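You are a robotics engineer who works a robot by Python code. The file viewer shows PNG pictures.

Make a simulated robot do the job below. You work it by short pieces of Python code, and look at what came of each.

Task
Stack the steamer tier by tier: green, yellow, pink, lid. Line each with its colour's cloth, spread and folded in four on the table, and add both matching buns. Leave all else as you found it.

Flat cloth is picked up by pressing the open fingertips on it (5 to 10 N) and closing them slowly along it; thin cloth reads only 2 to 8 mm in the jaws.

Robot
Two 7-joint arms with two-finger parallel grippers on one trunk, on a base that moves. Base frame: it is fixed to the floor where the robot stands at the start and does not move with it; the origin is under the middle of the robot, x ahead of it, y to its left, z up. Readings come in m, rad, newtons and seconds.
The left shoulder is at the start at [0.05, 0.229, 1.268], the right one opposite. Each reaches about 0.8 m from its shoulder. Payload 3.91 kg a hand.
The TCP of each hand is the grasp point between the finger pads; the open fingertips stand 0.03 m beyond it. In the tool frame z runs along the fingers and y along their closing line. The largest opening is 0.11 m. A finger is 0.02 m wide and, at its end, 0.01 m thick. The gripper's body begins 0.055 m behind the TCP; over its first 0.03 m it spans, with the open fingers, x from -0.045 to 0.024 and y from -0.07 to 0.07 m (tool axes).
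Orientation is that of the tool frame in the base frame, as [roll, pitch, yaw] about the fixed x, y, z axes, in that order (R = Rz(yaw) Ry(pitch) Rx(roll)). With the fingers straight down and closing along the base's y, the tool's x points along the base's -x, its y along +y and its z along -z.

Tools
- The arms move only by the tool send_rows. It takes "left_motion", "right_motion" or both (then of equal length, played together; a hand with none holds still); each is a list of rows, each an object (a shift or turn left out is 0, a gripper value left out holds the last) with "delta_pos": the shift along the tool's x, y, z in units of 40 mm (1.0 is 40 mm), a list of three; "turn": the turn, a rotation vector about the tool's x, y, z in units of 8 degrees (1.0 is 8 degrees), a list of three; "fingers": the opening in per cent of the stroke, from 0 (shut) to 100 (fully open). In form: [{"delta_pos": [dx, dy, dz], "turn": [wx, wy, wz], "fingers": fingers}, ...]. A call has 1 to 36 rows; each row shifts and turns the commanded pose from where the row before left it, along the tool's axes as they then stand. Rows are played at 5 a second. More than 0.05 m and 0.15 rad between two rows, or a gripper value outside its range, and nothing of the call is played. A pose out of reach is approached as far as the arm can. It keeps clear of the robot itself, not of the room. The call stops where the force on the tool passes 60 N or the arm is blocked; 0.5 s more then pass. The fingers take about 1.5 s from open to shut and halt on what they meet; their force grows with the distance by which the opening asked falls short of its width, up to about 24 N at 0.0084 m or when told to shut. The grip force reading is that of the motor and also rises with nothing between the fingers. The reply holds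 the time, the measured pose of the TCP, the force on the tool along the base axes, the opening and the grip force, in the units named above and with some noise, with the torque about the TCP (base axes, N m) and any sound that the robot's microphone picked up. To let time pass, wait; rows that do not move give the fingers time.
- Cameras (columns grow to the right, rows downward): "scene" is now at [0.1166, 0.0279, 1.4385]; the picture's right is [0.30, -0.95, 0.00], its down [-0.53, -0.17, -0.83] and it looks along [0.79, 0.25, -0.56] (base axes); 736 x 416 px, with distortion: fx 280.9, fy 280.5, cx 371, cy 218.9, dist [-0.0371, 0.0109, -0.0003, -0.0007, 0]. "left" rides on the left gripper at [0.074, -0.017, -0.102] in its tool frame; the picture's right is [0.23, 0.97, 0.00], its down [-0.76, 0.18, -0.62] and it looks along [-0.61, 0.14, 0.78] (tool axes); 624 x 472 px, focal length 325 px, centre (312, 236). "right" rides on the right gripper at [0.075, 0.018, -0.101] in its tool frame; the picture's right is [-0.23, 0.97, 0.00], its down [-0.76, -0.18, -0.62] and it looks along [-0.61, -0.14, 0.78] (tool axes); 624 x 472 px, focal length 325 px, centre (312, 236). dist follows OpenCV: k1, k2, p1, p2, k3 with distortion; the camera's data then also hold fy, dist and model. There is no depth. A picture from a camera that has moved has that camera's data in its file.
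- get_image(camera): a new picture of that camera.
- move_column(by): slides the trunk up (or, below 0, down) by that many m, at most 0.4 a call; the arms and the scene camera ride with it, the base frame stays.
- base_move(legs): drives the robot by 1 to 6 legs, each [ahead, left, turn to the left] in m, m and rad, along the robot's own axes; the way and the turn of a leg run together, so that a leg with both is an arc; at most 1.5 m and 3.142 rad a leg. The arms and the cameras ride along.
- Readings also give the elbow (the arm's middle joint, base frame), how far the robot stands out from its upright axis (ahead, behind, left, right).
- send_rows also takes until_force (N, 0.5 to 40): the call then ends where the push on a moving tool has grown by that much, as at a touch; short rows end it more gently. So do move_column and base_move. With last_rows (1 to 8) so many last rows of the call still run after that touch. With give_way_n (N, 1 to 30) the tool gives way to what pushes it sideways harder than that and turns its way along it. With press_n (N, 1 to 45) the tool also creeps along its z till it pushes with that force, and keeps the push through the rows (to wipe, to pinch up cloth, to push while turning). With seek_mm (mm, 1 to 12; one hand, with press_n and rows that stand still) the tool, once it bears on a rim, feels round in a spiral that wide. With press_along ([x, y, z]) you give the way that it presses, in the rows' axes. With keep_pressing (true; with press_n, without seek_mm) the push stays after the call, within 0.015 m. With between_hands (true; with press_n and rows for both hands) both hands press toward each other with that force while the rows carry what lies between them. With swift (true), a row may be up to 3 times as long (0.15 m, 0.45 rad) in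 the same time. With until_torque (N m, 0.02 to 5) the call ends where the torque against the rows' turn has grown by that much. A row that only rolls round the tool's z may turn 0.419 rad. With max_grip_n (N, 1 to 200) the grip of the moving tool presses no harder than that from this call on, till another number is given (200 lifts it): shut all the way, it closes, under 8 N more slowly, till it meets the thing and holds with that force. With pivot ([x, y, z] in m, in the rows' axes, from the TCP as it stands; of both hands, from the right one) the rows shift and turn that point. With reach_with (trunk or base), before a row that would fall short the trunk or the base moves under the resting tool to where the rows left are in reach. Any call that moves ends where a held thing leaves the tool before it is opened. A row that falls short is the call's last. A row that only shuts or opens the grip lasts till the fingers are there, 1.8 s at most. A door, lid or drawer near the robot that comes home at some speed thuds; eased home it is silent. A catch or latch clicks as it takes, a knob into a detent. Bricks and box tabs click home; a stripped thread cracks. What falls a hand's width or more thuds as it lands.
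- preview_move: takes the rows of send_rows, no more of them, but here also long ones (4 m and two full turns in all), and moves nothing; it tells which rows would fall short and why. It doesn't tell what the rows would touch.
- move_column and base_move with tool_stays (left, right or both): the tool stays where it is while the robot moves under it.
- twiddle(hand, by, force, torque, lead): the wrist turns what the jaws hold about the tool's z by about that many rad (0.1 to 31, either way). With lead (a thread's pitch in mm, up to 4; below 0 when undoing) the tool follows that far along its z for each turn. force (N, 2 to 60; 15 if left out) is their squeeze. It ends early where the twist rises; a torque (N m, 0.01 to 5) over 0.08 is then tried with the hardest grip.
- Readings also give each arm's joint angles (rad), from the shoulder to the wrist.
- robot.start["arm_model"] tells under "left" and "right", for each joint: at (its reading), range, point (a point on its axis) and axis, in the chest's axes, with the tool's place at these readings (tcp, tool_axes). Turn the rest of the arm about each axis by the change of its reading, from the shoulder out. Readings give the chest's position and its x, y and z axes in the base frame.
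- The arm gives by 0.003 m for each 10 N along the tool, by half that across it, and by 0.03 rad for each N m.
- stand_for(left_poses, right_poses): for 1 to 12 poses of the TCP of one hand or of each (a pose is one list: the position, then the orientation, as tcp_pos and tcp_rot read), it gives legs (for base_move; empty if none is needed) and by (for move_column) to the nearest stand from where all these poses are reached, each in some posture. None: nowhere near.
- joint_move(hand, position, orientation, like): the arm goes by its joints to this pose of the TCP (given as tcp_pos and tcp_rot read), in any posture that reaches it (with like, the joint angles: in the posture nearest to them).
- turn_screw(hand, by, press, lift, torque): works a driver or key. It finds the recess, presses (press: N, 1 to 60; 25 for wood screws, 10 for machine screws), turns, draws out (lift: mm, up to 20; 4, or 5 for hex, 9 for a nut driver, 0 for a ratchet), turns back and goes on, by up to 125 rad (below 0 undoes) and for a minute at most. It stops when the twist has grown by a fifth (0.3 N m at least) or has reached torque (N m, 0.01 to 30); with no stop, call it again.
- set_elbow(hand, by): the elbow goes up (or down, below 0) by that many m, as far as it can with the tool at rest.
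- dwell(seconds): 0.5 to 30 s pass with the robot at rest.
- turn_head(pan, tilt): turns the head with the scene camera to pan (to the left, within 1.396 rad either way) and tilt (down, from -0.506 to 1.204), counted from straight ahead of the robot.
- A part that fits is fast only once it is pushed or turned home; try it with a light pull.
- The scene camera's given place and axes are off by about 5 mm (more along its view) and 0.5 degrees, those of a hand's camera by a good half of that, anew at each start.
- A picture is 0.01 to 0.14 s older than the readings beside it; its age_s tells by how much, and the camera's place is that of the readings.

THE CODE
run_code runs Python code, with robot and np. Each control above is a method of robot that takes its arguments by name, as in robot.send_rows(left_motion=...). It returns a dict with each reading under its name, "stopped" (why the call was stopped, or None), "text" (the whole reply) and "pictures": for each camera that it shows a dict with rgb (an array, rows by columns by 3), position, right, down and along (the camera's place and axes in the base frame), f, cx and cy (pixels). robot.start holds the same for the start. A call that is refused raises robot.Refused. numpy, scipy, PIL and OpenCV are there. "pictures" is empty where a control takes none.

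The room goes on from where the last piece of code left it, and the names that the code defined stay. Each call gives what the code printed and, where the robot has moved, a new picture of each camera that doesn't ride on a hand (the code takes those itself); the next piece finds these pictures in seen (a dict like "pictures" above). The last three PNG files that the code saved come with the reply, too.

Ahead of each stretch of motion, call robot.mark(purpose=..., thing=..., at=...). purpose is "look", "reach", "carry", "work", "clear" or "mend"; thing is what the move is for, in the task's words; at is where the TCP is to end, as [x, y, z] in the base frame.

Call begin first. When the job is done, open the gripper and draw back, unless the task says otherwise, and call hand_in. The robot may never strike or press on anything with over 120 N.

Request:
begin()

```text
The code runs in /workdir/runs/start0.
clock: 0.0
left_tcp_pos: [0.4415, 0.3197, 1.3056]
left_tcp_rot: [-3.136, 0.0, 3.138]
left_wrist_force: [0.0, 0.0, 0.0]
left_moment: [0.0, 0.0, 0.0]
left_opening: 0.11
left_gripper_force: 0.0
left_joint angles: [-0.445, 2.379, 0.644, 1.559, 2.286, -1.606, 0.438]
left_elbow: [0.164, 0.435, 1.4709]
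right_tcp_pos: [0.5593, -0.1412, 0.9987]
right_tcp_rot: [-3.138, -0.005, 3.137]
right_wrist_force: [0.0, 0.0, 0.0]
right_moment: [0.0, 0.0, 0.0]
right_opening: 0.11
right_gripper_force: 0.0
right_joint angles: [0.817, -0.3, 0.141, 1.213, -0.346, -2.011, -0.021]
right_elbow: [0.28, -0.1399, 1.0802]
trunk travel left (down, up): [-0.488, 0.015]
robot x, y, heading: [-0.0006, 0.0024, -0.002]
stands out: [0.6, 0.3, 0.51, 0.3]
chest position: [0.0001, 0.0, 1.2682]
chest axes: [[1.0, 0.0, 0.0], [0.0, 1.0, 0.0], [0.0, 0.0, 1.0]]
head pan, tilt: [0.309, 0.588]
at 0 s; pictures: scene
```

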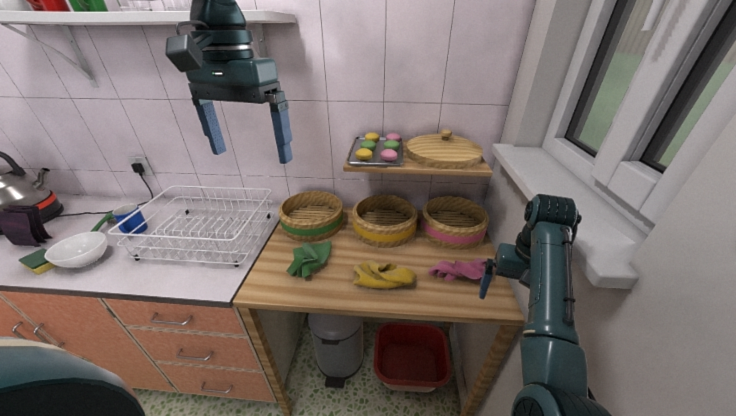

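```python
from PIL import Image
import json, cv2
print(robot.start.keys())
for k,v in robot.start.items():
    if k not in('pictures','text'): print(k, v)
P={}
for c in ['scene','left','right']:
    r=robot.get_image(camera=c)
    P[c]=r['pictures'][c]
    print({k:v for k,v in P[c].items() if k!='rgb'})
im=Image.fromarray(P['scene']['rgb']).crop((220,100,540,340)).resize((1280,960),Image.LANCZOS); im.save('s.png')
Image.fromarray(P['left']['rgb']).save('l.png');Image.fromarray(P['right']['rgb']).save('r.png')
```

```text
dict_keys(['stopped', 'text', 'clock', 'left_tcp_pos', 'left_tcp_rot', 'left_wrist_force', 'left_moment', 'left_opening', 'left_gripper_force', 'left_joint angles', 'left_elbow', 'right_tcp_pos', 'right_tcp_rot', 'right_wrist_force', 'right_moment', 'right_opening', 'right_gripper_force', 'right_joint angles', 'right_elbow', 'trunk travel left (down, up)', 'robot x, y, heading', 'stands out', 'chest position', 'chest axes', 'head pan, tilt', 'pictures', 'arm_model'])
stopped None
clock 0.0
left_tcp_pos [0.4415, 0.3197, 1.3056]
left_tcp_rot [-3.136, 0.0, 3.138]
left_wrist_force [0.0, 0.0, 0.0]
left_moment [0.0, 0.0, 0.0]
left_opening 0.11
left_gripper_force 0.0
left_joint angles [-0.445, 2.379, 0.644, 1.559, 2.286, -1.606, 0.438]
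left_elbow [0.164, 0.435, 1.4709]
right_tcp_pos [0.5593, -0.1412, 0.9987]
right_tcp_rot [-3.138, -0.005, 3.137]
right_wrist_force [0.0, 0.0, 0.0]
right_moment [0.0, 0.0, 0.0]
right_opening 0.11
right_gripper_force 0.0
right_joint angles [0.817, -0.3, 0.141, 1.213, -0.346, -2.011, -0.021]
right_elbow [0.28, -0.1399, 1.0802]
trunk travel left (down, up) [-0.488, 0.015]
robot x, y, heading [-0.0006, 0.0024, -0.002]
stands out [0.6, 0.3, 0.51, 0.3]
chest position [0.0001, 0.0, 1.2682]
chest axes [[1.0, 0.0, 0.0], [0.0, 1.0, 0.0], [0.0, 0.0, 1.0]]
head pan, tilt [0.309, 0.588]
arm_model {'left': {'at': [-0.44488, 2.37819, 0.64438, 1.55928, 2.28586, -1.60623, 0.43738], 'range': [[-1.15192, 2.96706], [-0.40143, 2.56563], [-2.56563, 2.56563], [0.03491, 2.51327], [-2.86234, 2.86234], [-2.00713, 2.00713], [-3.00197, 3.00197]], 'point': [[0.05, 0.1646, 0.0], [0.05, 0.229, 0.0], [0.0789, 0.2933, 0.0606], [0.1644, 0.4347, 0.2028], [0.2572, 0.4077, 0.2195], [0.4416, 0.3208, 0.2273], [0.4416, 0.3205, 0.1723]], 'axis': [[0.0, -1.0, 0.0], [0.9027, 0.0, -0.4303], [-0.3109, -0.6914, -0.6521], [0.3044, 0.5776, -0.7575], [-0.9039, 0.426, -0.0384], [-0.4264, -0.9045, 0.0045], [-0.0008, 0.0053, 1.0]], 'slides': [False, False, False, False, False, False, False], 'tcp': [0.4417, 0.3198, 0.0373], 'tool_axes': [[-1.0, 0.0032, -0.0008], [0.0032, 1.0, -0.0053], [0.0008, -0.0053, -1.0]]}, 'right': {'at': [0.81751, -0.3002, 0.14207, 1.21353, -0.34505, -2.01062, -0.02147], 'range': [[-1.15192, 2.96706], [-0.40143, 2.56563], [-2.56563, 2.56563], [0.03491, 2.51327], [-2.86234, 2.86234], [-2.00713, 2.00713], [-3.00197, 3.00197]], 'point': [[0.05, -0.1646, 0.0], [0.05, -0.229, 0.0], [0.1148, -0.2015, -0.0608], [0.2802, -0.1401, -0.1887], [0.3753, -0.1358, -0.1654], [0.5603, -0.1406, -0.0795], [0.56, -0.1408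, -0.1345]], 'axis': [[0.0, -1.0, 0.0], [-0.684, 0.0, -0.7294], [0.6968, 0.2956, -0.6535], [0.1166, -0.9457, -0.3035], [0.9067, -0.0234, 0.4211], [-0.0274, -0.9996, 0.0035], [-0.0053, -0.0033, -1.0]], 'slides': [False, False, False, False, False, False, False], 'tcp': [0.5593, -0.1412, -0.2695], 'tool_axes': [[-1.0, 0.006, 0.0052], [0.006, 1.0, -0.0033], [-0.0053, -0.0033, -1.0]]}}
{'position': array([0.1166, 0.0279, 1.4385]), 'right': array([ 0.3044, -0.9526,  0.    ]), 'down': array([-0.5289, -0.169 , -0.8317]), 'along': array([ 0.7922,  0.2531, -0.5552]), 'f': 280.9, 'cx': 371.0, 'cy': 218.9, 'fy': 280.5, 'dist': array([-0.0371,  0.0109, -0.0003, -0.0007,  0.    ]), 'model': 'radial', 'age_s': 0.025}
{'position': array([0.3673, 0.3032, 1.4077]), 'right': array([-0.2233,  0.9747, -0.0052]), 'down': array([0.7615, 0.1777, 0.6234]), 'along': array([ 0.6086,  0.1353, -0.7819]), 'f': 325.2, 'cx': 312.0, 'cy': 236.0, 'age_s': 0.042}
{'position': array([ 0.4856, -0.1234,  1.0997]), 'right': array([ 0.2335,  0.9724, -0.0039]), 'down': array([ 0.7633, -0.1809,  0.6202]), 'along': array([ 0.6023, -0.1478, -0.7845]), 'f': 325.2, 'cx': 312.0, 'cy': 236.0, 'age_s': 0.027}
at 0 s; pictures: s.png, l.png, r.png
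```

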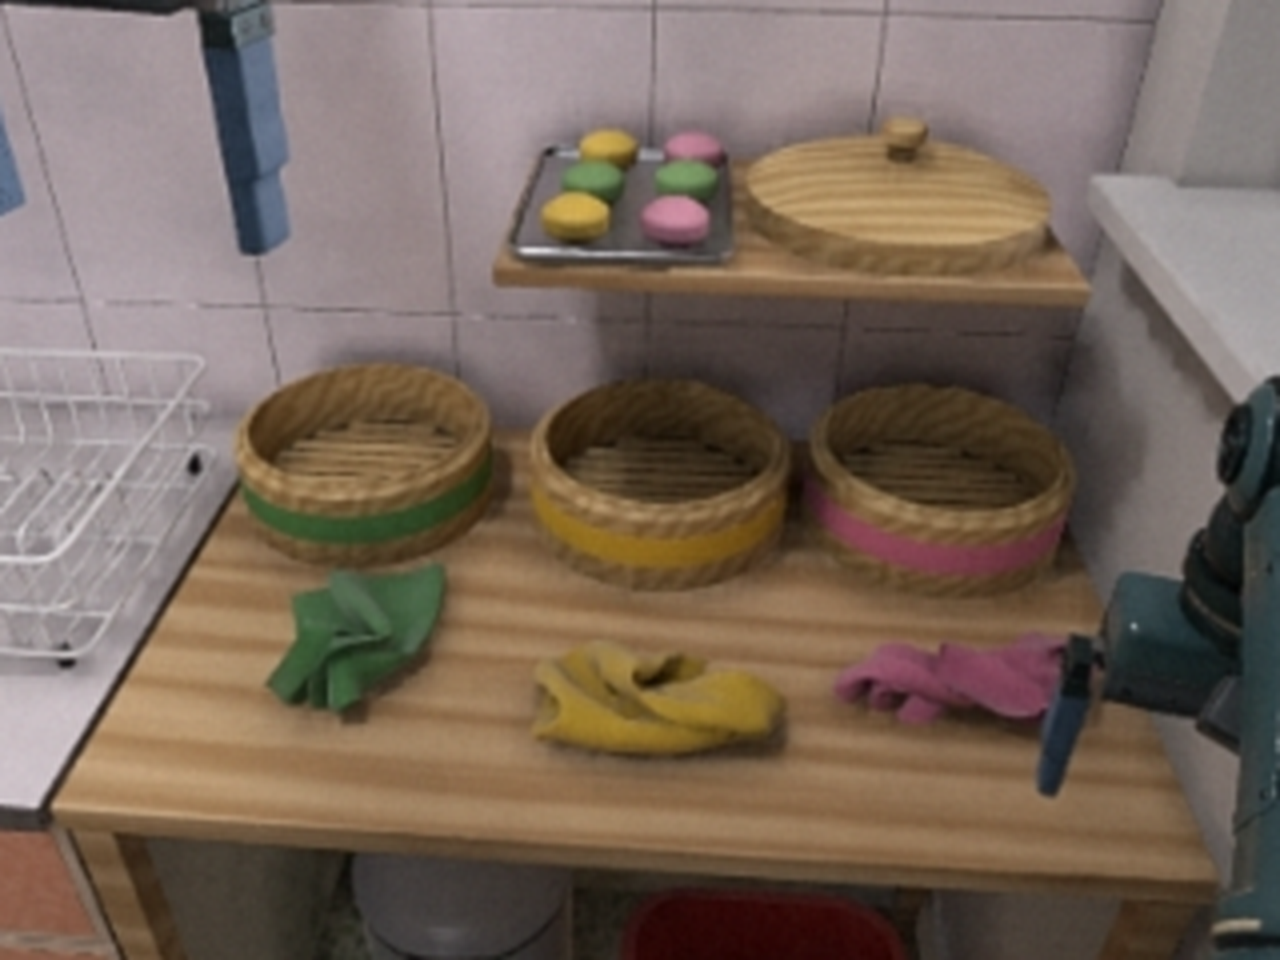

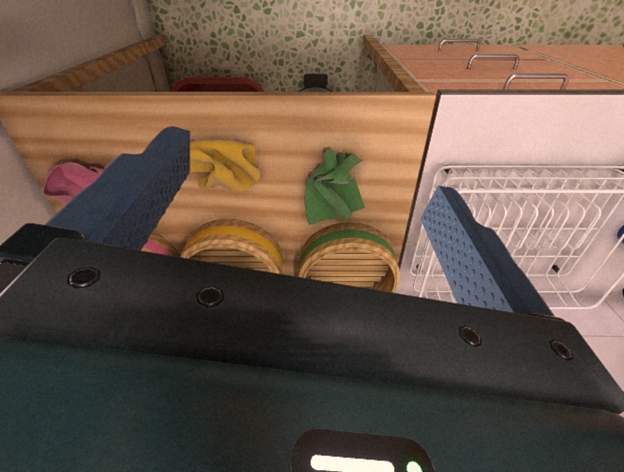

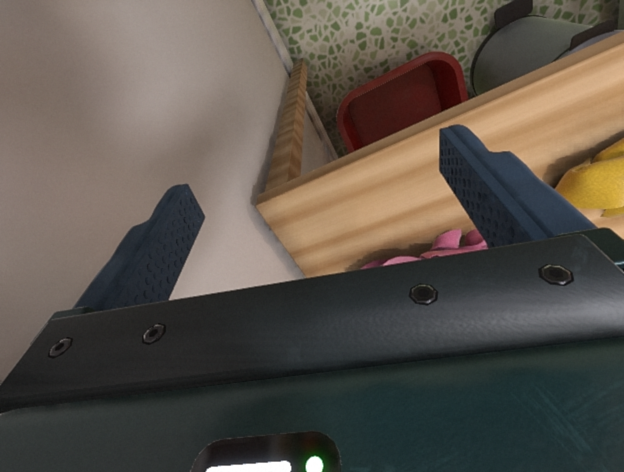

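```python
from scipy.spatial.transform import Rotation as Rot
def ray(c,u,v):
    if 'dist' in c:
        K=np.array([[c['f'],0,c['cx']],[0,c.get('fy',c['f']),c['cy']],[0,0,1]])
        x,y=cv2.undistortPoints(np.array([[[u,v]]],float),K,np.array(c['dist'])).ravel()
    else:
        x=(u-c['cx'])/c['f'];y=(v-c['cy'])/c['f']
    d=np.array(c['along'])+x*np.array(c['right'])+y*np.array(c['down'])
    return np.array(c['position']),d/np.linalg.norm(d)
def onz(c,u,v,z):
    o,d=ray(c,u,v);return o+d*(z-o[2])/d[2]
def tri(*obs):
    A=np.zeros((3,3));b=np.zeros(3);rs=[ray(*o) for o in obs]
    for o,d in rs:
        M=np.eye(3)-np.outer(d,d);A+=M;b+=M@o
    p=np.linalg.solve(A,b)
    return p,[round(float(np.linalg.norm(np.cross(p-o,d))),4) for o,d in rs]
def proj(c,p):
    p=np.atleast_2d(p)-np.array(c['position'])
    z=p@np.array(c['along']);x=p@np.array(c['right'])/z;y=p@np.array(c['down'])/z
    if 'dist' in c:
        k1,k2,p1,p2,k3=c['dist'];r2=x*x+y*y;s=1+k1*r2+k2*r2*r2
        x,y=x*s+2*p1*x*y+p2*(r2+2*x*x),y*s+p1*(r2+2*y*y)+2*p2*x*y
    return np.stack([c['cx']+c['f']*x,c['cy']+c.get('fy',c['f'])*y],-1)
from PIL import ImageDraw
def crop(c,box,s,name,step=20):
    im=Image.fromarray(c['rgb']).crop(box).resize((int((box[2]-box[0])*s),int((box[3]-box[1])*s)),Image.BICUBIC)
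    d=ImageDraw.Draw(im)
    for u in range((box[0]//step+1)*step,box[2],step):
        x=(u+.5-box[0])*s; d.line([(x,0),(x,8)],fill='red'); d.text((x+2,8),str(u),fill='red')
    for v in range((box[1]//step+1)*step,box[3],step):
        y=(v+.5-box[1])*s; d.line([(0,y),(8,y)],fill='red'); d.text((10,y-5),str(v),fill='red')
    im.save(name)
S,L,R_=P['scene'],P['left'],P['right']
np.set_printoptions(precision=4,suppress=True)
print(tri((S,233,302),(L,437,94)))
print(tri((S,524,321),(R_,256,204)))
print(tri((S,331,242),(L,306,224)))
print(tri((S,288,272),(L,361,159)))
crop(L,(0,60,480,300),3,'l.png'); crop(R_,(200,0,624,300),3,'r.png'); crop(S,(220,110,540,340),4,'s.png')
```

```text
(array([0.4718, 0.5316, 0.8424]), [0.004, 0.004])
(array([ 0.6112, -0.1949,  0.8815]), [0.0051, 0.0051])
(array([0.7687, 0.3772, 0.8589]), [0.0028, 0.0028])
(array([0.6058, 0.4433, 0.8538]), [0.0045, 0.0045])
at 0 s; pictures: l.png, r.png, s.png
```

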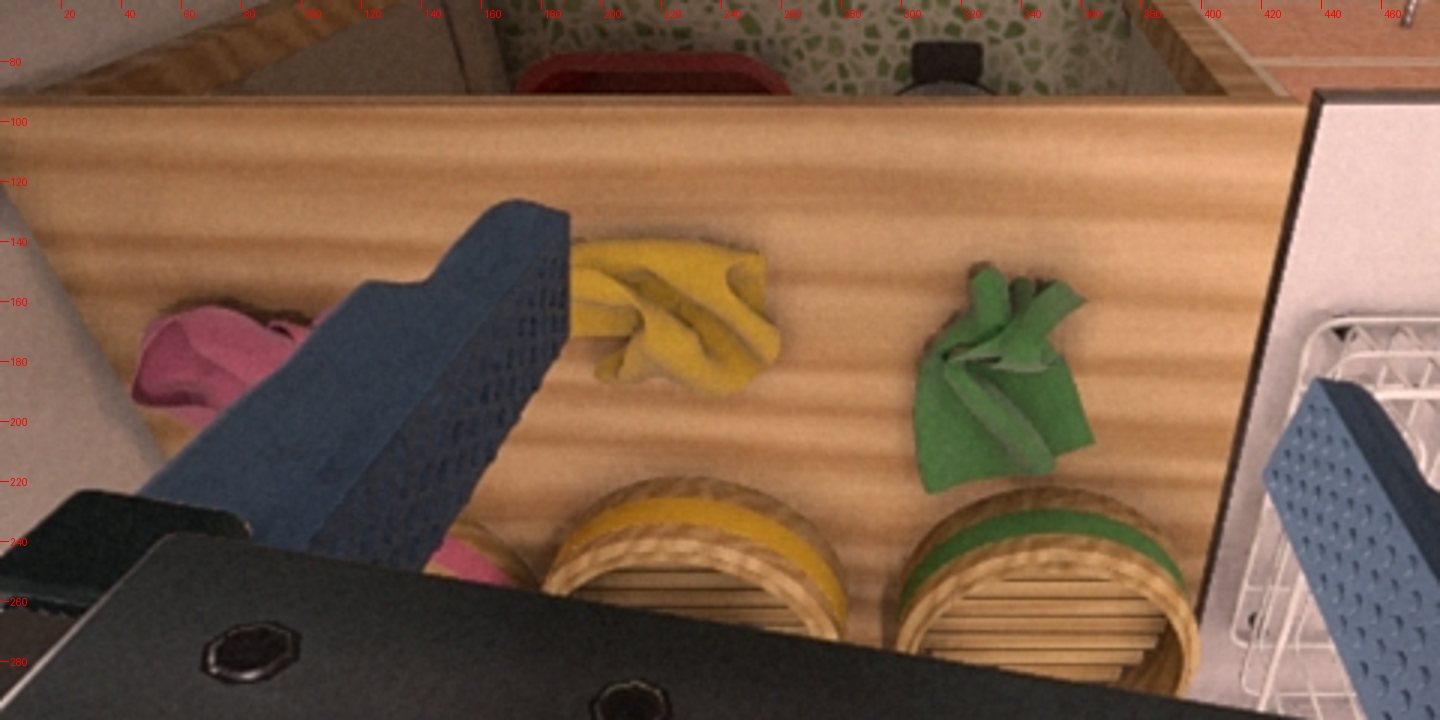

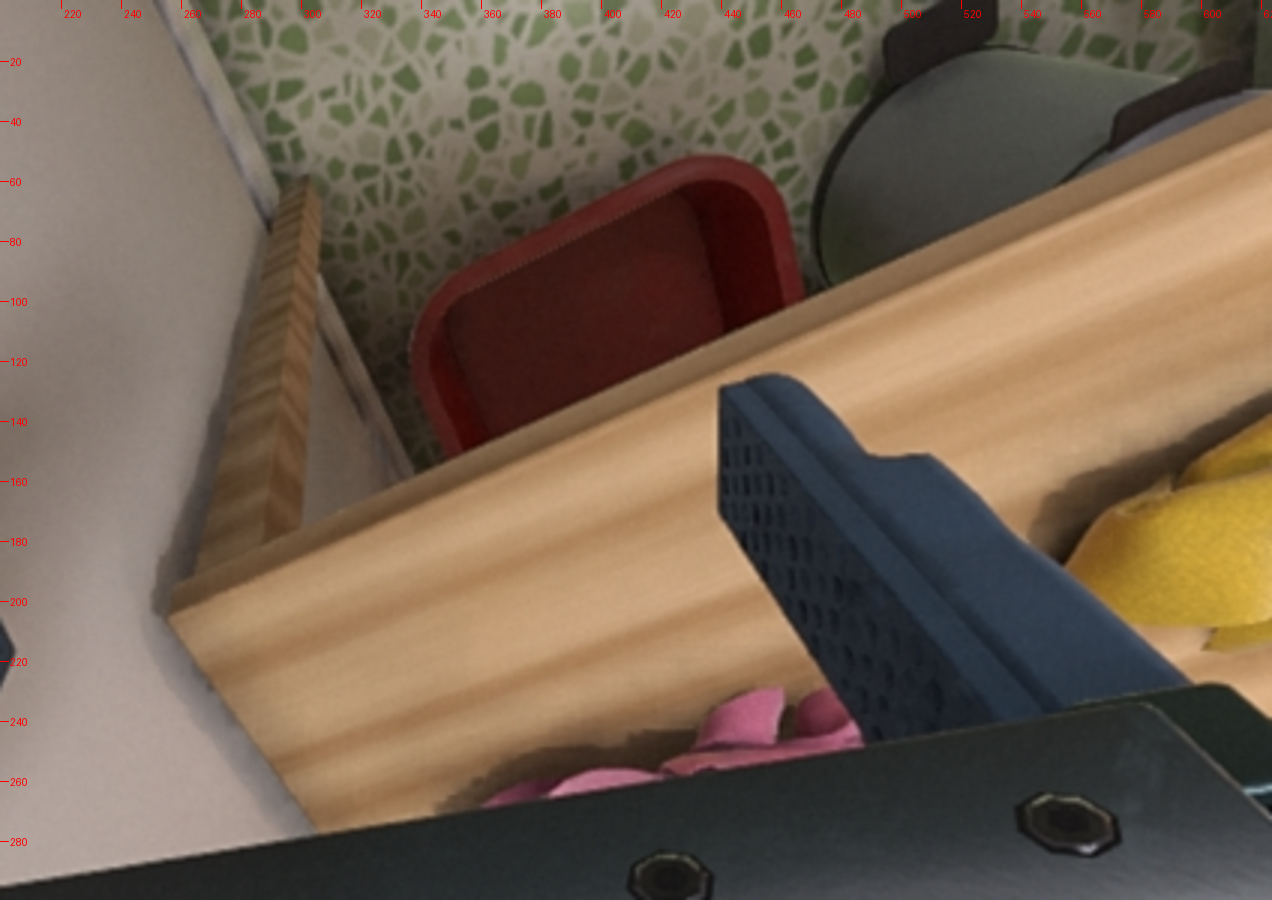

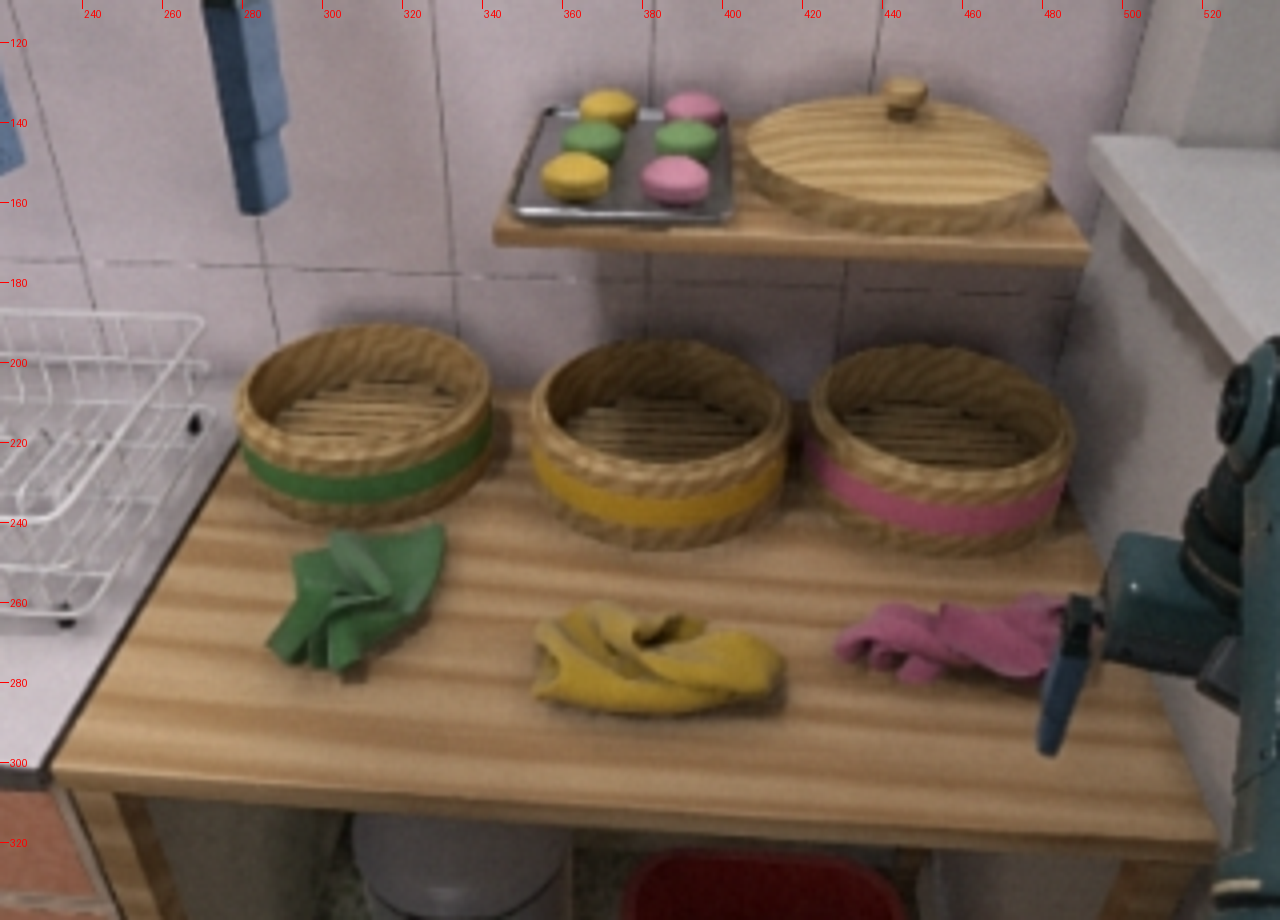

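```python
for z in (0.84,0.85,0.86,0.87):
    print(z,[onz(S,*p,z)[:2] for p in [(233,302),(524,319),(380,310)]],[onz(L,*p,z)[:2] for p in [(434,94),(200,94),(10,94)]],[onz(R_,*p,z)[:2] for p in [(256,205),(623,43)]])
    print('   g',onz(S,330,241,z),onz(L,309,223,z),onz(S,293,249,z),onz(L,364,207,z),onz(S,286.5,270,z),onz(L,361,159,z))
```

```text
0.84 [array([0.4757, 0.5304]), array([ 0.6538, -0.2063]), array([0.5725, 0.149 ])] [array([0.4707, 0.5308]), array([0.5577, 0.1532]), array([ 0.6289, -0.1553])] [array([ 0.6364, -0.2152]), array([0.5693, 0.0764])]
   g [0.7973 0.3932 0.84  ] [0.7756 0.3871 0.84  ] [0.7205 0.4922 0.84  ] [0.7093 0.4896 0.84  ] [0.6272 0.4593 0.84  ] [0.6081 0.4497 0.84  ]
0.85 [array([0.4697, 0.522 ]), array([ 0.6448, -0.2024]), array([0.5649, 0.147 ])] [array([0.4689, 0.5268]), array([0.5544, 0.1559]), array([ 0.6243, -0.1472])] [array([ 0.6305, -0.2117]), array([0.5661, 0.0687])]
   g [0.7859 0.3871 0.85  ] [0.7684 0.3856 0.85  ] [0.7104 0.4844 0.85  ] [0.7032 0.4864 0.85  ] [0.6187 0.4521 0.85  ] [0.6039 0.4471 0.85  ]
0.86 [array([0.4637, 0.5136]), array([ 0.6358, -0.1985]), array([0.5572, 0.145 ])] [array([0.467 , 0.5228]), array([0.551 , 0.1585]), array([ 0.6197, -0.1392])] [array([ 0.6247, -0.2081]), array([0.5628, 0.061 ])]
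   g [0.7745 0.381  0.86  ] [0.7612 0.3841 0.86  ] [0.7003 0.4767 0.86  ] [0.6972 0.4831 0.86  ] [0.6102 0.4449 0.86  ] [0.5996 0.4446 0.86  ]
0.87 [array([0.4577, 0.5052]), array([ 0.6269, -0.1946]), array([0.5496, 0.143 ])] [array([0.4652, 0.5188]), array([0.5477, 0.1612]), array([ 0.615 , -0.1311])] [array([ 0.6189, -0.2046]), array([0.5596, 0.0533])]
   g [0.7632 0.3749 0.87  ] [0.754  0.3826 0.87  ] [0.6902 0.4689 0.87  ] [0.6912 0.4798 0.87  ] [0.6016 0.4377 0.87  ] [0.5954 0.442  0.87  ]
at 0 s; pictures: none, as the robot has not moved
```

```python
TH=0.225; ZT=0.86
RT=Rot.from_euler('z',TH).as_matrix()
def B(p): return RT@np.array(p,float)   # table axes -> base
def T(p): return RT.T@np.array(p,float)
def topdown(c,z,xr,yr,name=None,ppm=1400,grid=0.05):
    X=np.arange(xr[1],xr[0],-1/ppm);Y=np.arange(yr[1],yr[0],-1/ppm)
    YY,XX=np.meshgrid(Y,X);p=np.stack([XX,YY,np.full_like(XX,z)],-1).reshape(-1,3)@RT.T
    uv=proj(c,p).reshape(XX.shape+(2,)).astype(np.float32)
    im=Image.fromarray(cv2.remap(c['rgb'],uv[...,0],uv[...,1],cv2.INTER_CUBIC))
    d=ImageDraw.Draw(im,'RGBA')
    if grid:
      for x in np.arange(np.ceil(xr[0]/grid)*grid,xr[1],grid):
        r=(xr[1]-x)*ppm;d.line([(0,r),(im.width,r)],fill=(0,0,255,60));d.text((2,r),'%.2f'%x,fill='blue')
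      for y in np.arange(np.ceil(yr[0]/grid)*grid,yr[1],grid):
        r=(yr[1]-y)*ppm;d.line([(r,0),(r,im.height)],fill=(0,0,255,60));d.text((r+2,2),'%.2f'%y,fill='blue')
    if name: im.save(name)
    return im
topdown(S,ZT,(0.5,1.15),(-0.42,0.48),'s.png');topdown(L,ZT,(0.5,1.15),(-0.42,0.48),'l.png')
from scipy.optimize import least_squares
def px(x,y,box=(220,110),s=4): return (box[0]+x/s-.5,box[1]+y/s-.5)
rims={'g':[(237,410),(265,355),(375,324),(460,345),(492,390)],'y':[(531,410),(570,360),(660,340),(750,362),(792,420)],'p':[(810,410),(850,360),(925,345),(1020,372),(1075,435)]}
for z in (0.92,0.93,0.94,0.95):
  for k,pts in rims.items():
    q=np.array([T(onz(S,*px(*p),z)) for p in pts])
    f=least_squares(lambda a:np.hypot(q[:,0]-a[0],q[:,1]-a[1])-a[2],[q[:,0].mean()-.05,q[:,1].mean(),.1]);print(z,k,f.x)
print([T(onz(S,*px(*p),ZT)) for p in [(350,522),(660,550),(950,555),(500,395),(238,440)]])
```

```text
0.92 g [0.9613 0.2907 0.113 ]
0.92 y [0.9512 0.0229 0.1131]
0.92 p [ 0.9617 -0.2188  0.1117]
0.93 g [0.9451 0.2851 0.1108]
0.93 y [0.9351 0.0225 0.1109]
0.93 p [ 0.9455 -0.2145  0.1096]
0.94 g [0.9288 0.2796 0.1087]
0.94 y [0.9191 0.0221 0.1087]
0.94 p [ 0.9292 -0.2103  0.1074]
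0.95 g [0.9126 0.274  0.1065]
0.95 y [0.9031 0.0217 0.1065]
0.95 p [ 0.913  -0.206   0.1053]
[array([0.8387, 0.2763, 0.86  ]), array([0.8241, 0.0169, 0.86  ]), array([ 0.8368, -0.2161,  0.86  ]), array([1.0499, 0.1843, 0.86  ]), array([0.9506, 0.4138, 0.86  ])]
at 0 s; pictures: s.png, l.png
```

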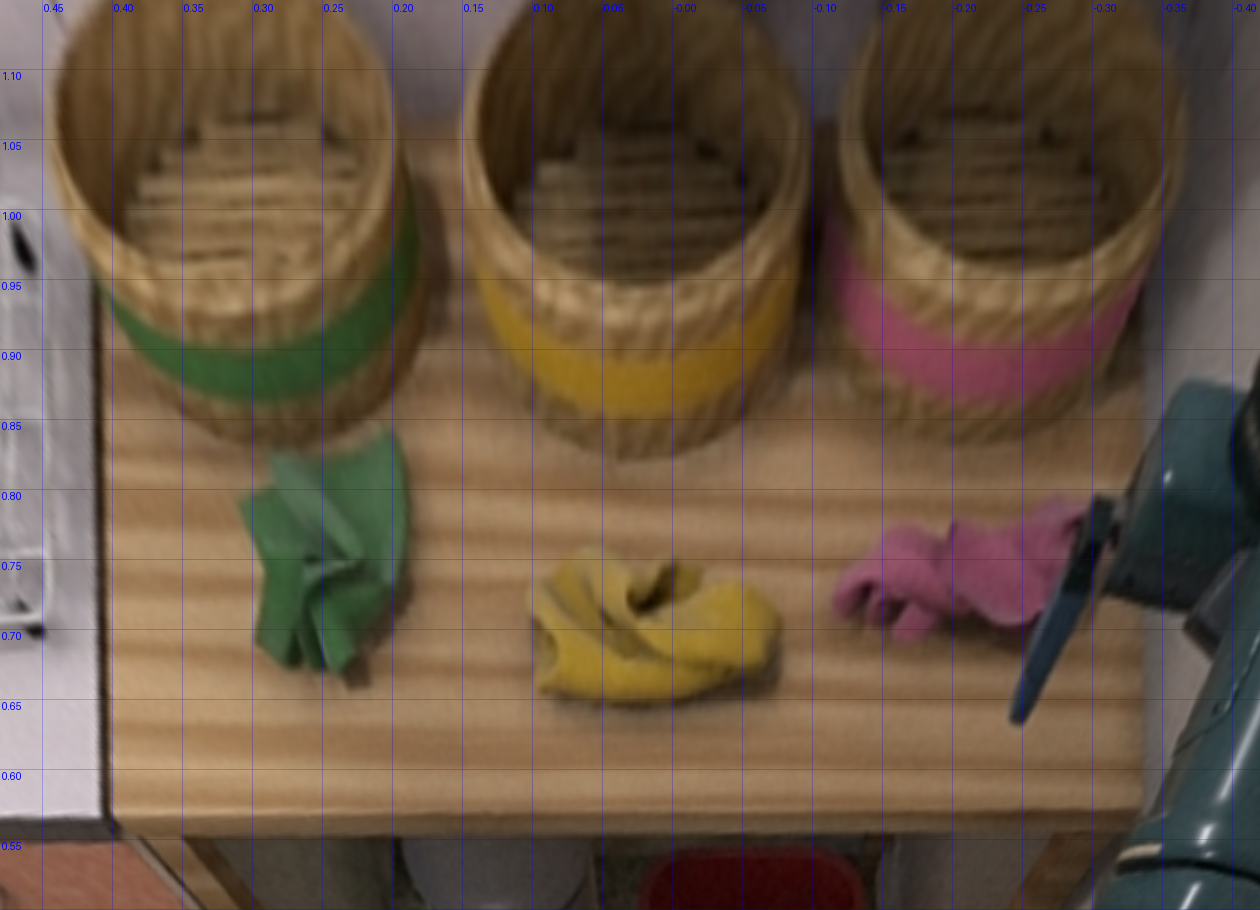

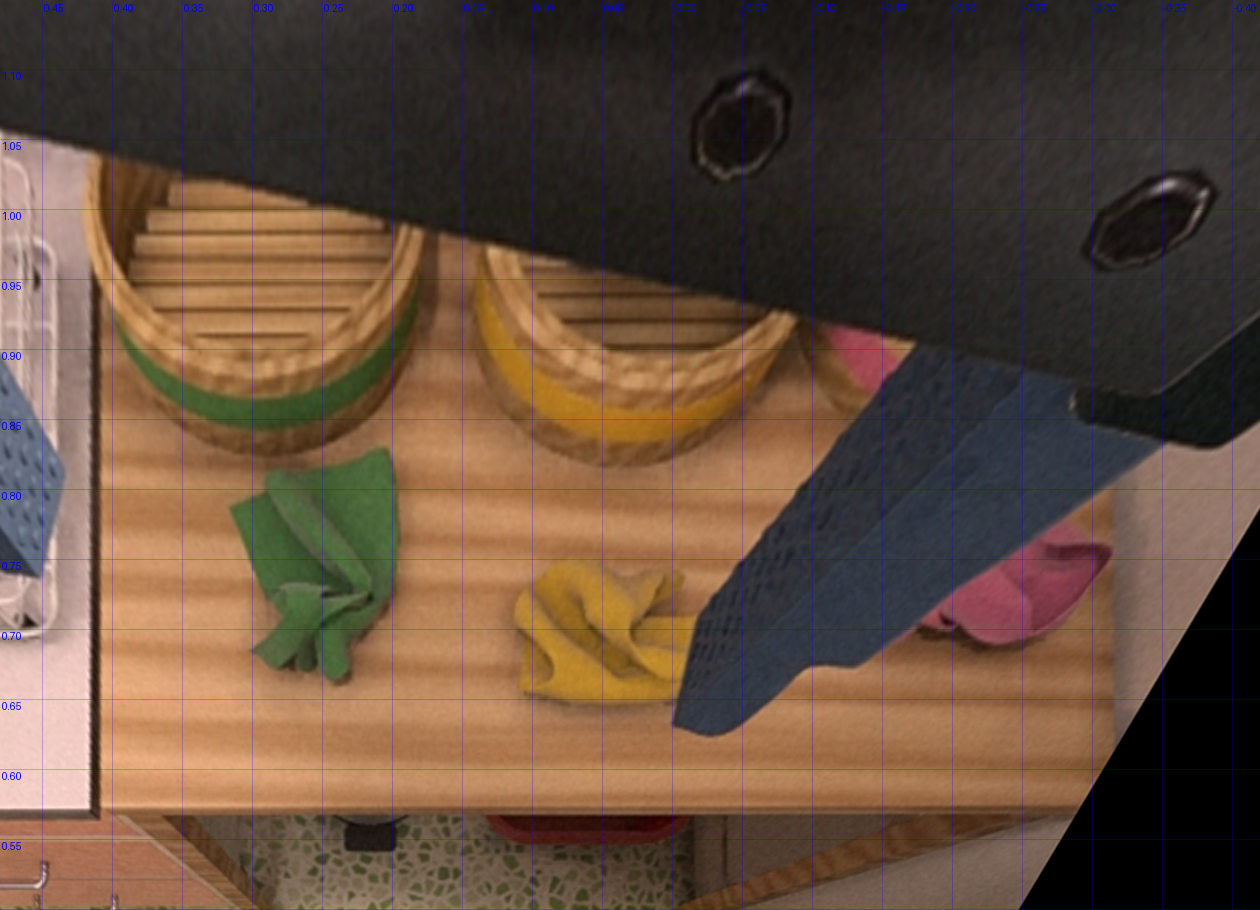

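```python
def onplane(c,u,v,ax,val):
    o,d=ray(c,u,v);o=T(o);d=T(d);return o+d*(val-o[ax])/d[ax]
print('wall/table', [T(onz(S,*px(*p),ZT)) for p in [(510,393),(800,402),(225,378)]])
print('wall corner', [onplane(S,*px(*p),0,1.06) for p in [(1060,350),(1150,0),(1093,138),(1185,142),(740,118)]])
for z in (1.08,1.1,1.12,1.14):
    print(z,'shelf',[T(onz(S,*px(*p),z)) for p in [(495,228),(1088,250),(740,118)]],'lid',[T(onz(S,*px(*p),z+.02)) for p in [(746,150),(1051,170)]])
for z in (1.0,1.05,1.1):
    print(z,'sill',[T(onz(S,*p,z)) for p in [(492,144),(603,276),(637,278),(545,148)]])
print('floor',[T(onz(S,*p,0)) for p in [(290,415),(335,385),(300,380)]],[T(onz(R_,*p,0)) for p in [(302,58),(290,75),(258,0),(515,10)]],[T(onz(L,*p,0)) for p in [(315,74)]])
crop(S,(470,0,736,416),3,'s.png')
print(robot.start['text'])
```

```text
wall/table [array([1.0544, 0.1751, 0.86  ]), array([ 1.0617, -0.1092,  0.86  ]), array([1.0592, 0.4672, 0.86  ])]
wall corner [array([ 1.06  , -0.3429,  0.9304]), array([ 1.06  , -0.345 ,  1.2429]), array([ 1.06  , -0.3265,  1.1318]), array([ 1.06  , -0.4021,  1.1312]), array([ 1.06  , -0.0328,  1.1391])]
1.08 shelf [array([0.9487, 0.1602, 1.08  ]), array([ 0.9476, -0.3039,  1.08  ]), array([ 1.2456, -0.0395,  1.08  ])] lid [array([ 1.093 , -0.0411,  1.1   ]), array([ 1.0681, -0.3006,  1.1   ])]
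1.1 shelf [array([0.9024, 0.1513, 1.1   ]), array([ 0.9014, -0.2869,  1.1   ]), array([ 1.1828, -0.0372,  1.1   ])] lid [array([ 1.0355, -0.0386,  1.12  ]), array([ 1.0121, -0.2828,  1.12  ])]
1.12 shelf [array([0.8562, 0.1425, 1.12  ]), array([ 0.8553, -0.2699,  1.12  ]), array([ 1.12  , -0.0349,  1.12  ])] lid [array([ 0.978 , -0.0361,  1.14  ]), array([ 0.9561, -0.265 ,  1.14  ])]
1.14 shelf [array([0.81  , 0.1336, 1.14  ]), array([ 0.8091, -0.2528,  1.14  ]), array([ 1.0572, -0.0327,  1.14  ])] lid [array([ 0.9205, -0.0336,  1.16  ]), array([ 0.9001, -0.2471,  1.16  ])]
1.0 sill [array([ 1.4635, -0.4636,  1.    ]), array([ 0.592 , -0.4699,  1.    ]), array([ 0.5912, -0.542 ,  1.    ]), array([ 1.4333, -0.6985,  1.    ])]
1.05 sill [array([ 1.3103, -0.4106,  1.05  ]), array([ 0.5381, -0.4162,  1.05  ]), array([ 0.5374, -0.4801,  1.05  ]), array([ 1.2835, -0.6188,  1.05  ])]
1.1 sill [array([ 1.1571, -0.3576,  1.1   ]), array([ 0.4843, -0.3625,  1.1   ]), array([ 0.4837, -0.4182,  1.1   ]), array([ 1.1338, -0.539 ,  1.1   ])]
floor [array([0.6338, 0.4135, 0.    ]), array([0.783 , 0.2346, 0.    ]), array([0.7912, 0.4132, 0.    ])] [array([ 0.5978, -0.3424,  0.    ]), array([ 0.6229, -0.3974,  0.    ]), array([ 0.4188, -0.3852,  0.    ]), array([0.7552, 0.2424, 0.    ])] [array([0.7271, 0.2183, 0.    ])]
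clock: 0.0
left_tcp_pos: [0.4415, 0.3197, 1.3056]
left_tcp_rot: [-3.136, 0.0, 3.138]
left_wrist_force: [0.0, 0.0, 0.0]
left_moment: [0.0, 0.0, 0.0]
left_opening: 0.11
left_gripper_force: 0.0
left_joint angles: [-0.445, 2.379, 0.644, 1.559, 2.286, -1.606, 0.438]
left_elbow: [0.164, 0.435, 1.4709]
right_tcp_pos: [0.5593, -0.1412, 0.9987]
right_tcp_rot: [-3.138, -0.005, 3.137]
right_wrist_force: [0.0, 0.0, 0.0]
right_moment: [0.0, 0.0, 0.0]
right_opening: 0.11
right_gripper_force: 0.0
right_joint angles: [0.817, -0.3, 0.141, 1.213, -0.346, -2.011, -0.021]
right_elbow: [0.28, -0.1399, 1.0802]
trunk travel left (down, up): [-0.488, 0.015]
robot x, y, heading: [-0.0006, 0.0024, -0.002]
stands out: [0.6, 0.3, 0.51, 0.3]
chest position: [0.0001, 0.0, 1.2682]
chest axes: [[1.0, 0.0, 0.0], [0.0, 1.0, 0.0], [0.0, 0.0, 1.0]]
head pan, tilt: [0.309, 0.588]
at 0 s; pictures: s.png
```

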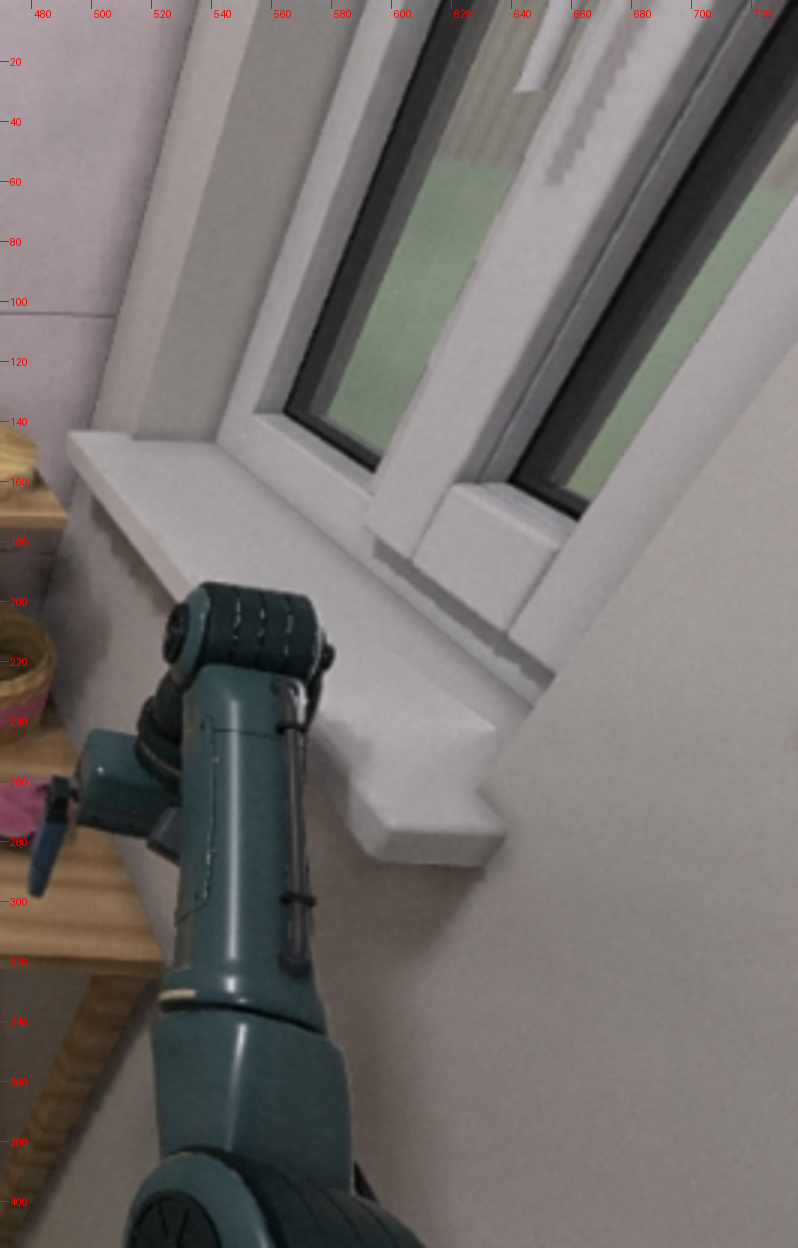

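```python
ST=dict(robot.start)
def upd(r,show=True):
    global ST
    ST.update({k:v for k,v in r.items() if k not in('pictures',)})
    if show: status()
    return r
def pose(h):  # table axes
    return T(ST[h+'_tcp_pos']), RT.T@Rot.from_euler('xyz',ST[h+'_tcp_rot']).as_matrix()
def status():
    print('t',ST['clock'],'stopped',ST['stopped'],'base',T(list(ST['robot x, y, heading'][:2])+[0])[:2],round(ST['robot x, y, heading'][2]-TH,3),'chest z',ST['chest position'][2])
    for h in('left','right'):
        p,R=pose(h)
        print(' ',h,p,'z',R[:,2].round(2),'y',R[:,1].round(2),'open',ST[h+'_opening'],'gf',ST[h+'_gripper_force'],'F',T(ST[h+'_wrist_force']).round(1),'elb',T(ST[h+'_elbow']).round(3),'q',np.round(ST[h+'_joint angles'],2))
def pics():
    global S,L,R_
    S=robot.get_image(camera='scene')['pictures']['scene'];L=robot.get_image(camera='left')['pictures']['left'];R_=robot.get_image(camera='right')['pictures']['right']
    return S,L,R_
S0,L0,R0=S,L,R_
d=B([0.12,0.2,0])-np.array([-0.0006,0.0024,0]);th=TH+0.002
v=Rot.from_euler('z',-th/2+0.002).apply(d)/np.sinc(th/2/np.pi)
robot.mark(purpose='reach',thing='green cloth',at=list(B([0.68,0.06,1.0])))
r=upd(robot.base_move(legs=[[float(v[0]),float(v[1]),th]]))
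print(r['text'])
pics()
Image.fromarray(L['rgb']).save('l.png');Image.fromarray(R_['rgb']).save('r.png')
```

```text
t 2.8 stopped None base [0.1196 0.1946] 0.002 chest z 1.2682
  left [0.5587 0.5201 1.3055] z [ 0.   -0.01 -1.  ] y [-0.    1.   -0.01] open 0.11 gf 0.0 F [0.4 0.3 0. ] elb [0.282 0.634 1.471] q [-0.44  2.38  0.64  1.56  2.29 -1.61  0.44]
  right [0.6778 0.0592 0.999 ] z [-0.01 -0.   -1.  ] y [ 0.  1. -0.] open 0.11 gf 0.2 F [-0.1  0.2 -0.4] elb [0.398 0.06  1.08 ] q [ 0.82 -0.3   0.14  1.21 -0.35 -2.01 -0.02]
clock: 2.8
left_tcp_pos: [0.4286, 0.6316, 1.3055]
left_tcp_rot: [-3.136, 0.0, -2.916]
left_wrist_force: [0.3, 0.4, 0.0]
left_moment: [-0.05, 0.04, 0.01]
left_opening: 0.11
left_gripper_force: 0.0
left_joint angles: [-0.445, 2.379, 0.644, 1.559, 2.286, -1.606, 0.438]
left_elbow: [0.1331, 0.681, 1.4711]
right_tcp_pos: [0.6475, 0.2089, 0.999]
right_tcp_rot: [-3.138, -0.005, -2.92]
right_wrist_force: [-0.1, 0.2, -0.4]
right_moment: [-0.02, -0.01, 0.0]
right_opening: 0.11
right_gripper_force: 0.2
right_joint angles: [0.817, -0.3, 0.141, 1.213, -0.346, -2.011, -0.021]
right_elbow: [0.3748, 0.1471, 1.08]
trunk travel left (down, up): [-0.488, 0.015]
robot x, y, heading: [0.0732, 0.2164, 0.227]
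stands out: [0.6, 0.3, 0.51, 0.3]
chest position: [0.0708, 0.2205, 1.2682]
chest axes: [[0.9742, 0.2257, 0.0], [-0.2257, 0.9742, -0.0003], [-0.0001, 0.0003, 1.0]]
head pan, tilt: [0.309, 0.588]
at 3 s; pictures: scene, l.png, r.png
```

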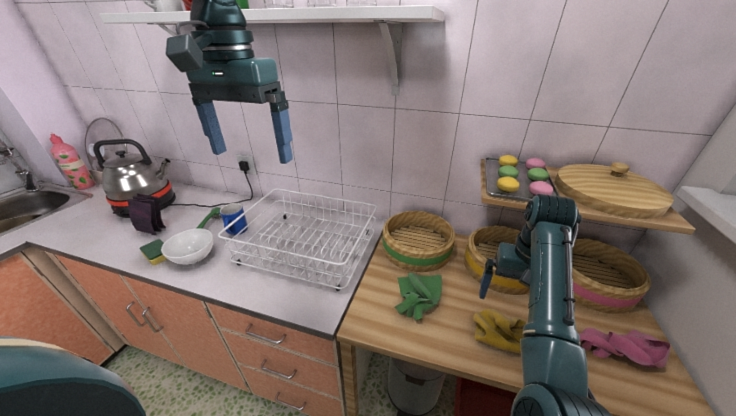

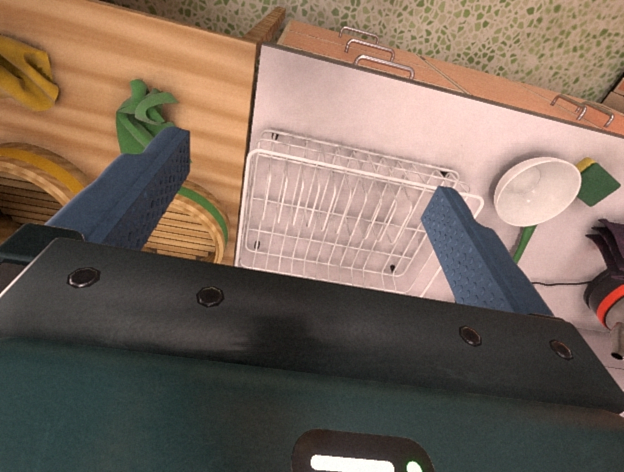

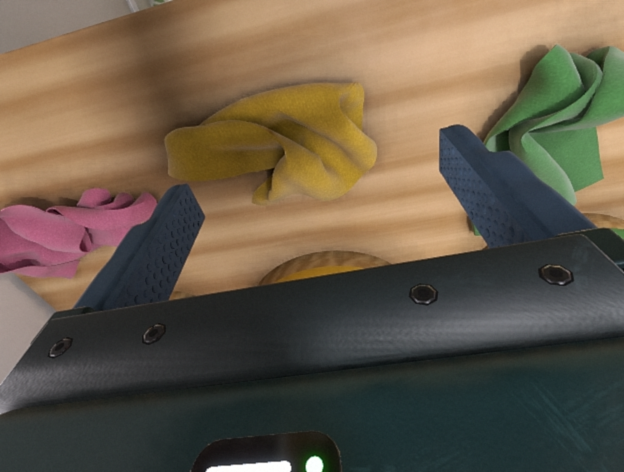

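```python
from scipy.spatial.transform import Slerp
from scipy.interpolate import PchipInterpolator
D0=np.diag([-1.,1,-1])
def ori(yaw=0,fwd=0,left=0):
    # fingers down, closing along Y, turned by yaw (deg); then leaned so that the fingers point ahead by fwd and to the left by left (table axes)
    return Rot.from_rotvec(np.radians([left,-fwd,0])).as_matrix()@Rot.from_euler('z',yaw,degrees=True).as_matrix()@D0
def rows_from(h,poses,start=None):
    p0,R0=start or pose(h);out=[]
    for p,R,f in poses:
        row={'delta_pos':[float(x) for x in R0.T@(p-p0)/0.04],'turn':[float(x) for x in Rot.from_matrix(R0.T@R).as_rotvec()/np.radians(8)]}
        if f is not None: row['fingers']=float(np.clip(f/0.11*100,0,100))
        out.append(row);p0,R0=p,R
    return out
def plan(ways,step=0.04,rstep=0.13,n=None,starts=None):
    # ways: {hand:[(pos,R or None,opening or None),...]} same count for both hands; flowing path through the points
    K={}
    for h,w in ways.items():
        p,R=(starts or {}).get(h) or pose(h);ps=[p];Rs=[R];fs=[None]
        for a in w:
            a=list(a)+[None]*(3-len(a))
            ps.append(ps[-1] if a[0] is None else np.array(a[0],float));Rs.append(Rs[-1] if a[1] is None else a[1]);fs.append(a[2])
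        K[h]=(np.array(ps),Rot.from_matrix(np.array(Rs)),fs)
    m=len(next(iter(K.values()))[0])
    seg=np.array([max(max(np.linalg.norm(k[0][i+1]-k[0][i])/step,(k[1][i].inv()*k[1][i+1]).magnitude()/rstep,0.5) for k in K.values()) for i in range(m-1)])
    s=np.r_[0,np.cumsum(seg)]
    N=n or int(np.ceil(s[-1]))+1
    while True:
        u=np.arange(1,N+1)/N
        if N>=4:
            w=np.ones(N);w[0]=w[-1]=0.55;u=np.cumsum(w)/w.sum()
        t=np.clip(u*s[-1],0,s[-1]);out={};ok=True
        for h,(ps,Rs,fs) in K.items():
            P=PchipInterpolator(s,ps)(t);RR=Slerp(s,Rs)(t).as_matrix()
            F=[fs[min(max(np.searchsorted(s,x-1e-9),1),m-1)] for x in t]
            out[h]=list(zip(P,RR,F))
            rw=rows_from(h,out[h],(starts or {}).get(h))
            if max(np.linalg.norm(r['delta_pos']) for r in rw)*0.04>0.049 or max(np.linalg.norm(r['turn']) for r in rw)*np.radians(8)>0.147: ok=False
        if ok: return out
        N+=1
def play(out,show=True,**kw):
    N=len(next(iter(out.values())));rw={h:rows_from(h,v) for h,v in out.items()}
    for i in range(0,N,36):
        r=upd(robot.send_rows(**{h+'_motion':v[i:i+36] for h,v in rw.items()},**kw),False)
        extra=[l for l in r['text'].split('\n') if l.split(':')[0] not in robot.start]
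        if extra: print(extra)
        if r['stopped']: break
    if show: status()
    return r
def go(left=None,right=None,step=0.04,rstep=0.13,n=None,show=True,**kw):
    return play(plan({h:w for h,w in(('left',left),('right',right)) if w},step,rstep,n),show,**kw)
def prev(left=None,right=None,step=0.06,rstep=0.2):
    out=plan({h:w for h,w in(('left',left),('right',right)) if w},step,rstep)
    r=robot.preview_move(**{h+'_motion':rows_from(h,v)[:36] for h,v in out.items()});print(r['text'])
def mark(purpose,thing,at): robot.mark(purpose=purpose,thing=thing,at=[float(x) for x in B(at)])
AM=robot.start['arm_model']
def fk(h,q,chest=None):
    m=AM[h];R=np.eye(3);t=np.zeros(3);pts=[]
    for i in range(7):
        a=np.array(m['axis'][i]);a/=np.linalg.norm(a);p=np.array(m['point'][i]);pts.append(R@p+t)
        Ri=Rot.from_rotvec(a*(q[i]-m['at'][i])).as_matrix();t=t+R@(p-Ri@p);R=R@Ri
    if chest is None: c=T(ST['chest position']);C=RT.T@np.array(ST['chest axes']).T
    else: c=np.array(chest);C=np.eye(3)
    return C@(R@np.array(m['tcp'])+t)+c,C@R@np.array(m['tool_axes']).T,np.array([C@p+c for p in pts])
for h in('left','right'): print(fk(h,ST[h+'_joint angles']))
prev(left=[((0.62,0.38,1.06),ori())],right=[((0.58,0.05,1.06),ori())])
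mark('look','green cloth',pose('left')[0])
upd(robot.turn_head(pan=-0.05,tilt=0.85),False)
```

```text
(array([0.5592, 0.5201, 1.3054]), array([[-1.    , -0.0002,  0.0008],
       [-0.0002,  1.    , -0.0051],
       [-0.0007, -0.0051, -1.    ]]), array([[0.1678, 0.3639, 1.2682],
       [0.1676, 0.4283, 1.2681],
       [0.1964, 0.4926, 1.3288],
       [0.2815, 0.6342, 1.471 ],
       [0.3744, 0.6074, 1.4877],
       [0.5591, 0.521 , 1.4954],
       [0.5591, 0.5207, 1.4404]]))
(array([0.6777, 0.0593, 0.9984]), array([[-1.    ,  0.0035, -0.0064],
       [ 0.0035,  1.    , -0.0054],
       [ 0.0063, -0.0054, -1.    ]]), array([[ 0.1686,  0.0347,  1.2682],
       [ 0.1688, -0.0297,  1.2683],
       [ 0.2335, -0.0021,  1.2074],
       [ 0.3987,  0.0597,  1.0794],
       [ 0.4938,  0.0643,  1.1026],
       [ 0.6789,  0.0603,  1.1884],
       [ 0.6785,  0.06  ,  1.1334]]))
left hand would fall short: row 7 (row 7: joint 1, 2 at its end (1 is at the shoulder); short by 0.011 m and 0.0 rad; another posture of the arm reaches the last pose; with reach_with the robot looks for a place from which the rows are in reach)
right hand would fall short: row 1, 2, 3, 4, 5, 6, 7 (row 1: the arm would meet the robot's body; short by 0.008 m and 0.0 rad; another posture of the arm reaches the last pose; with reach_with the robot looks for a place from which the rows are in reach)
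at 4 s; pictures: scene
```

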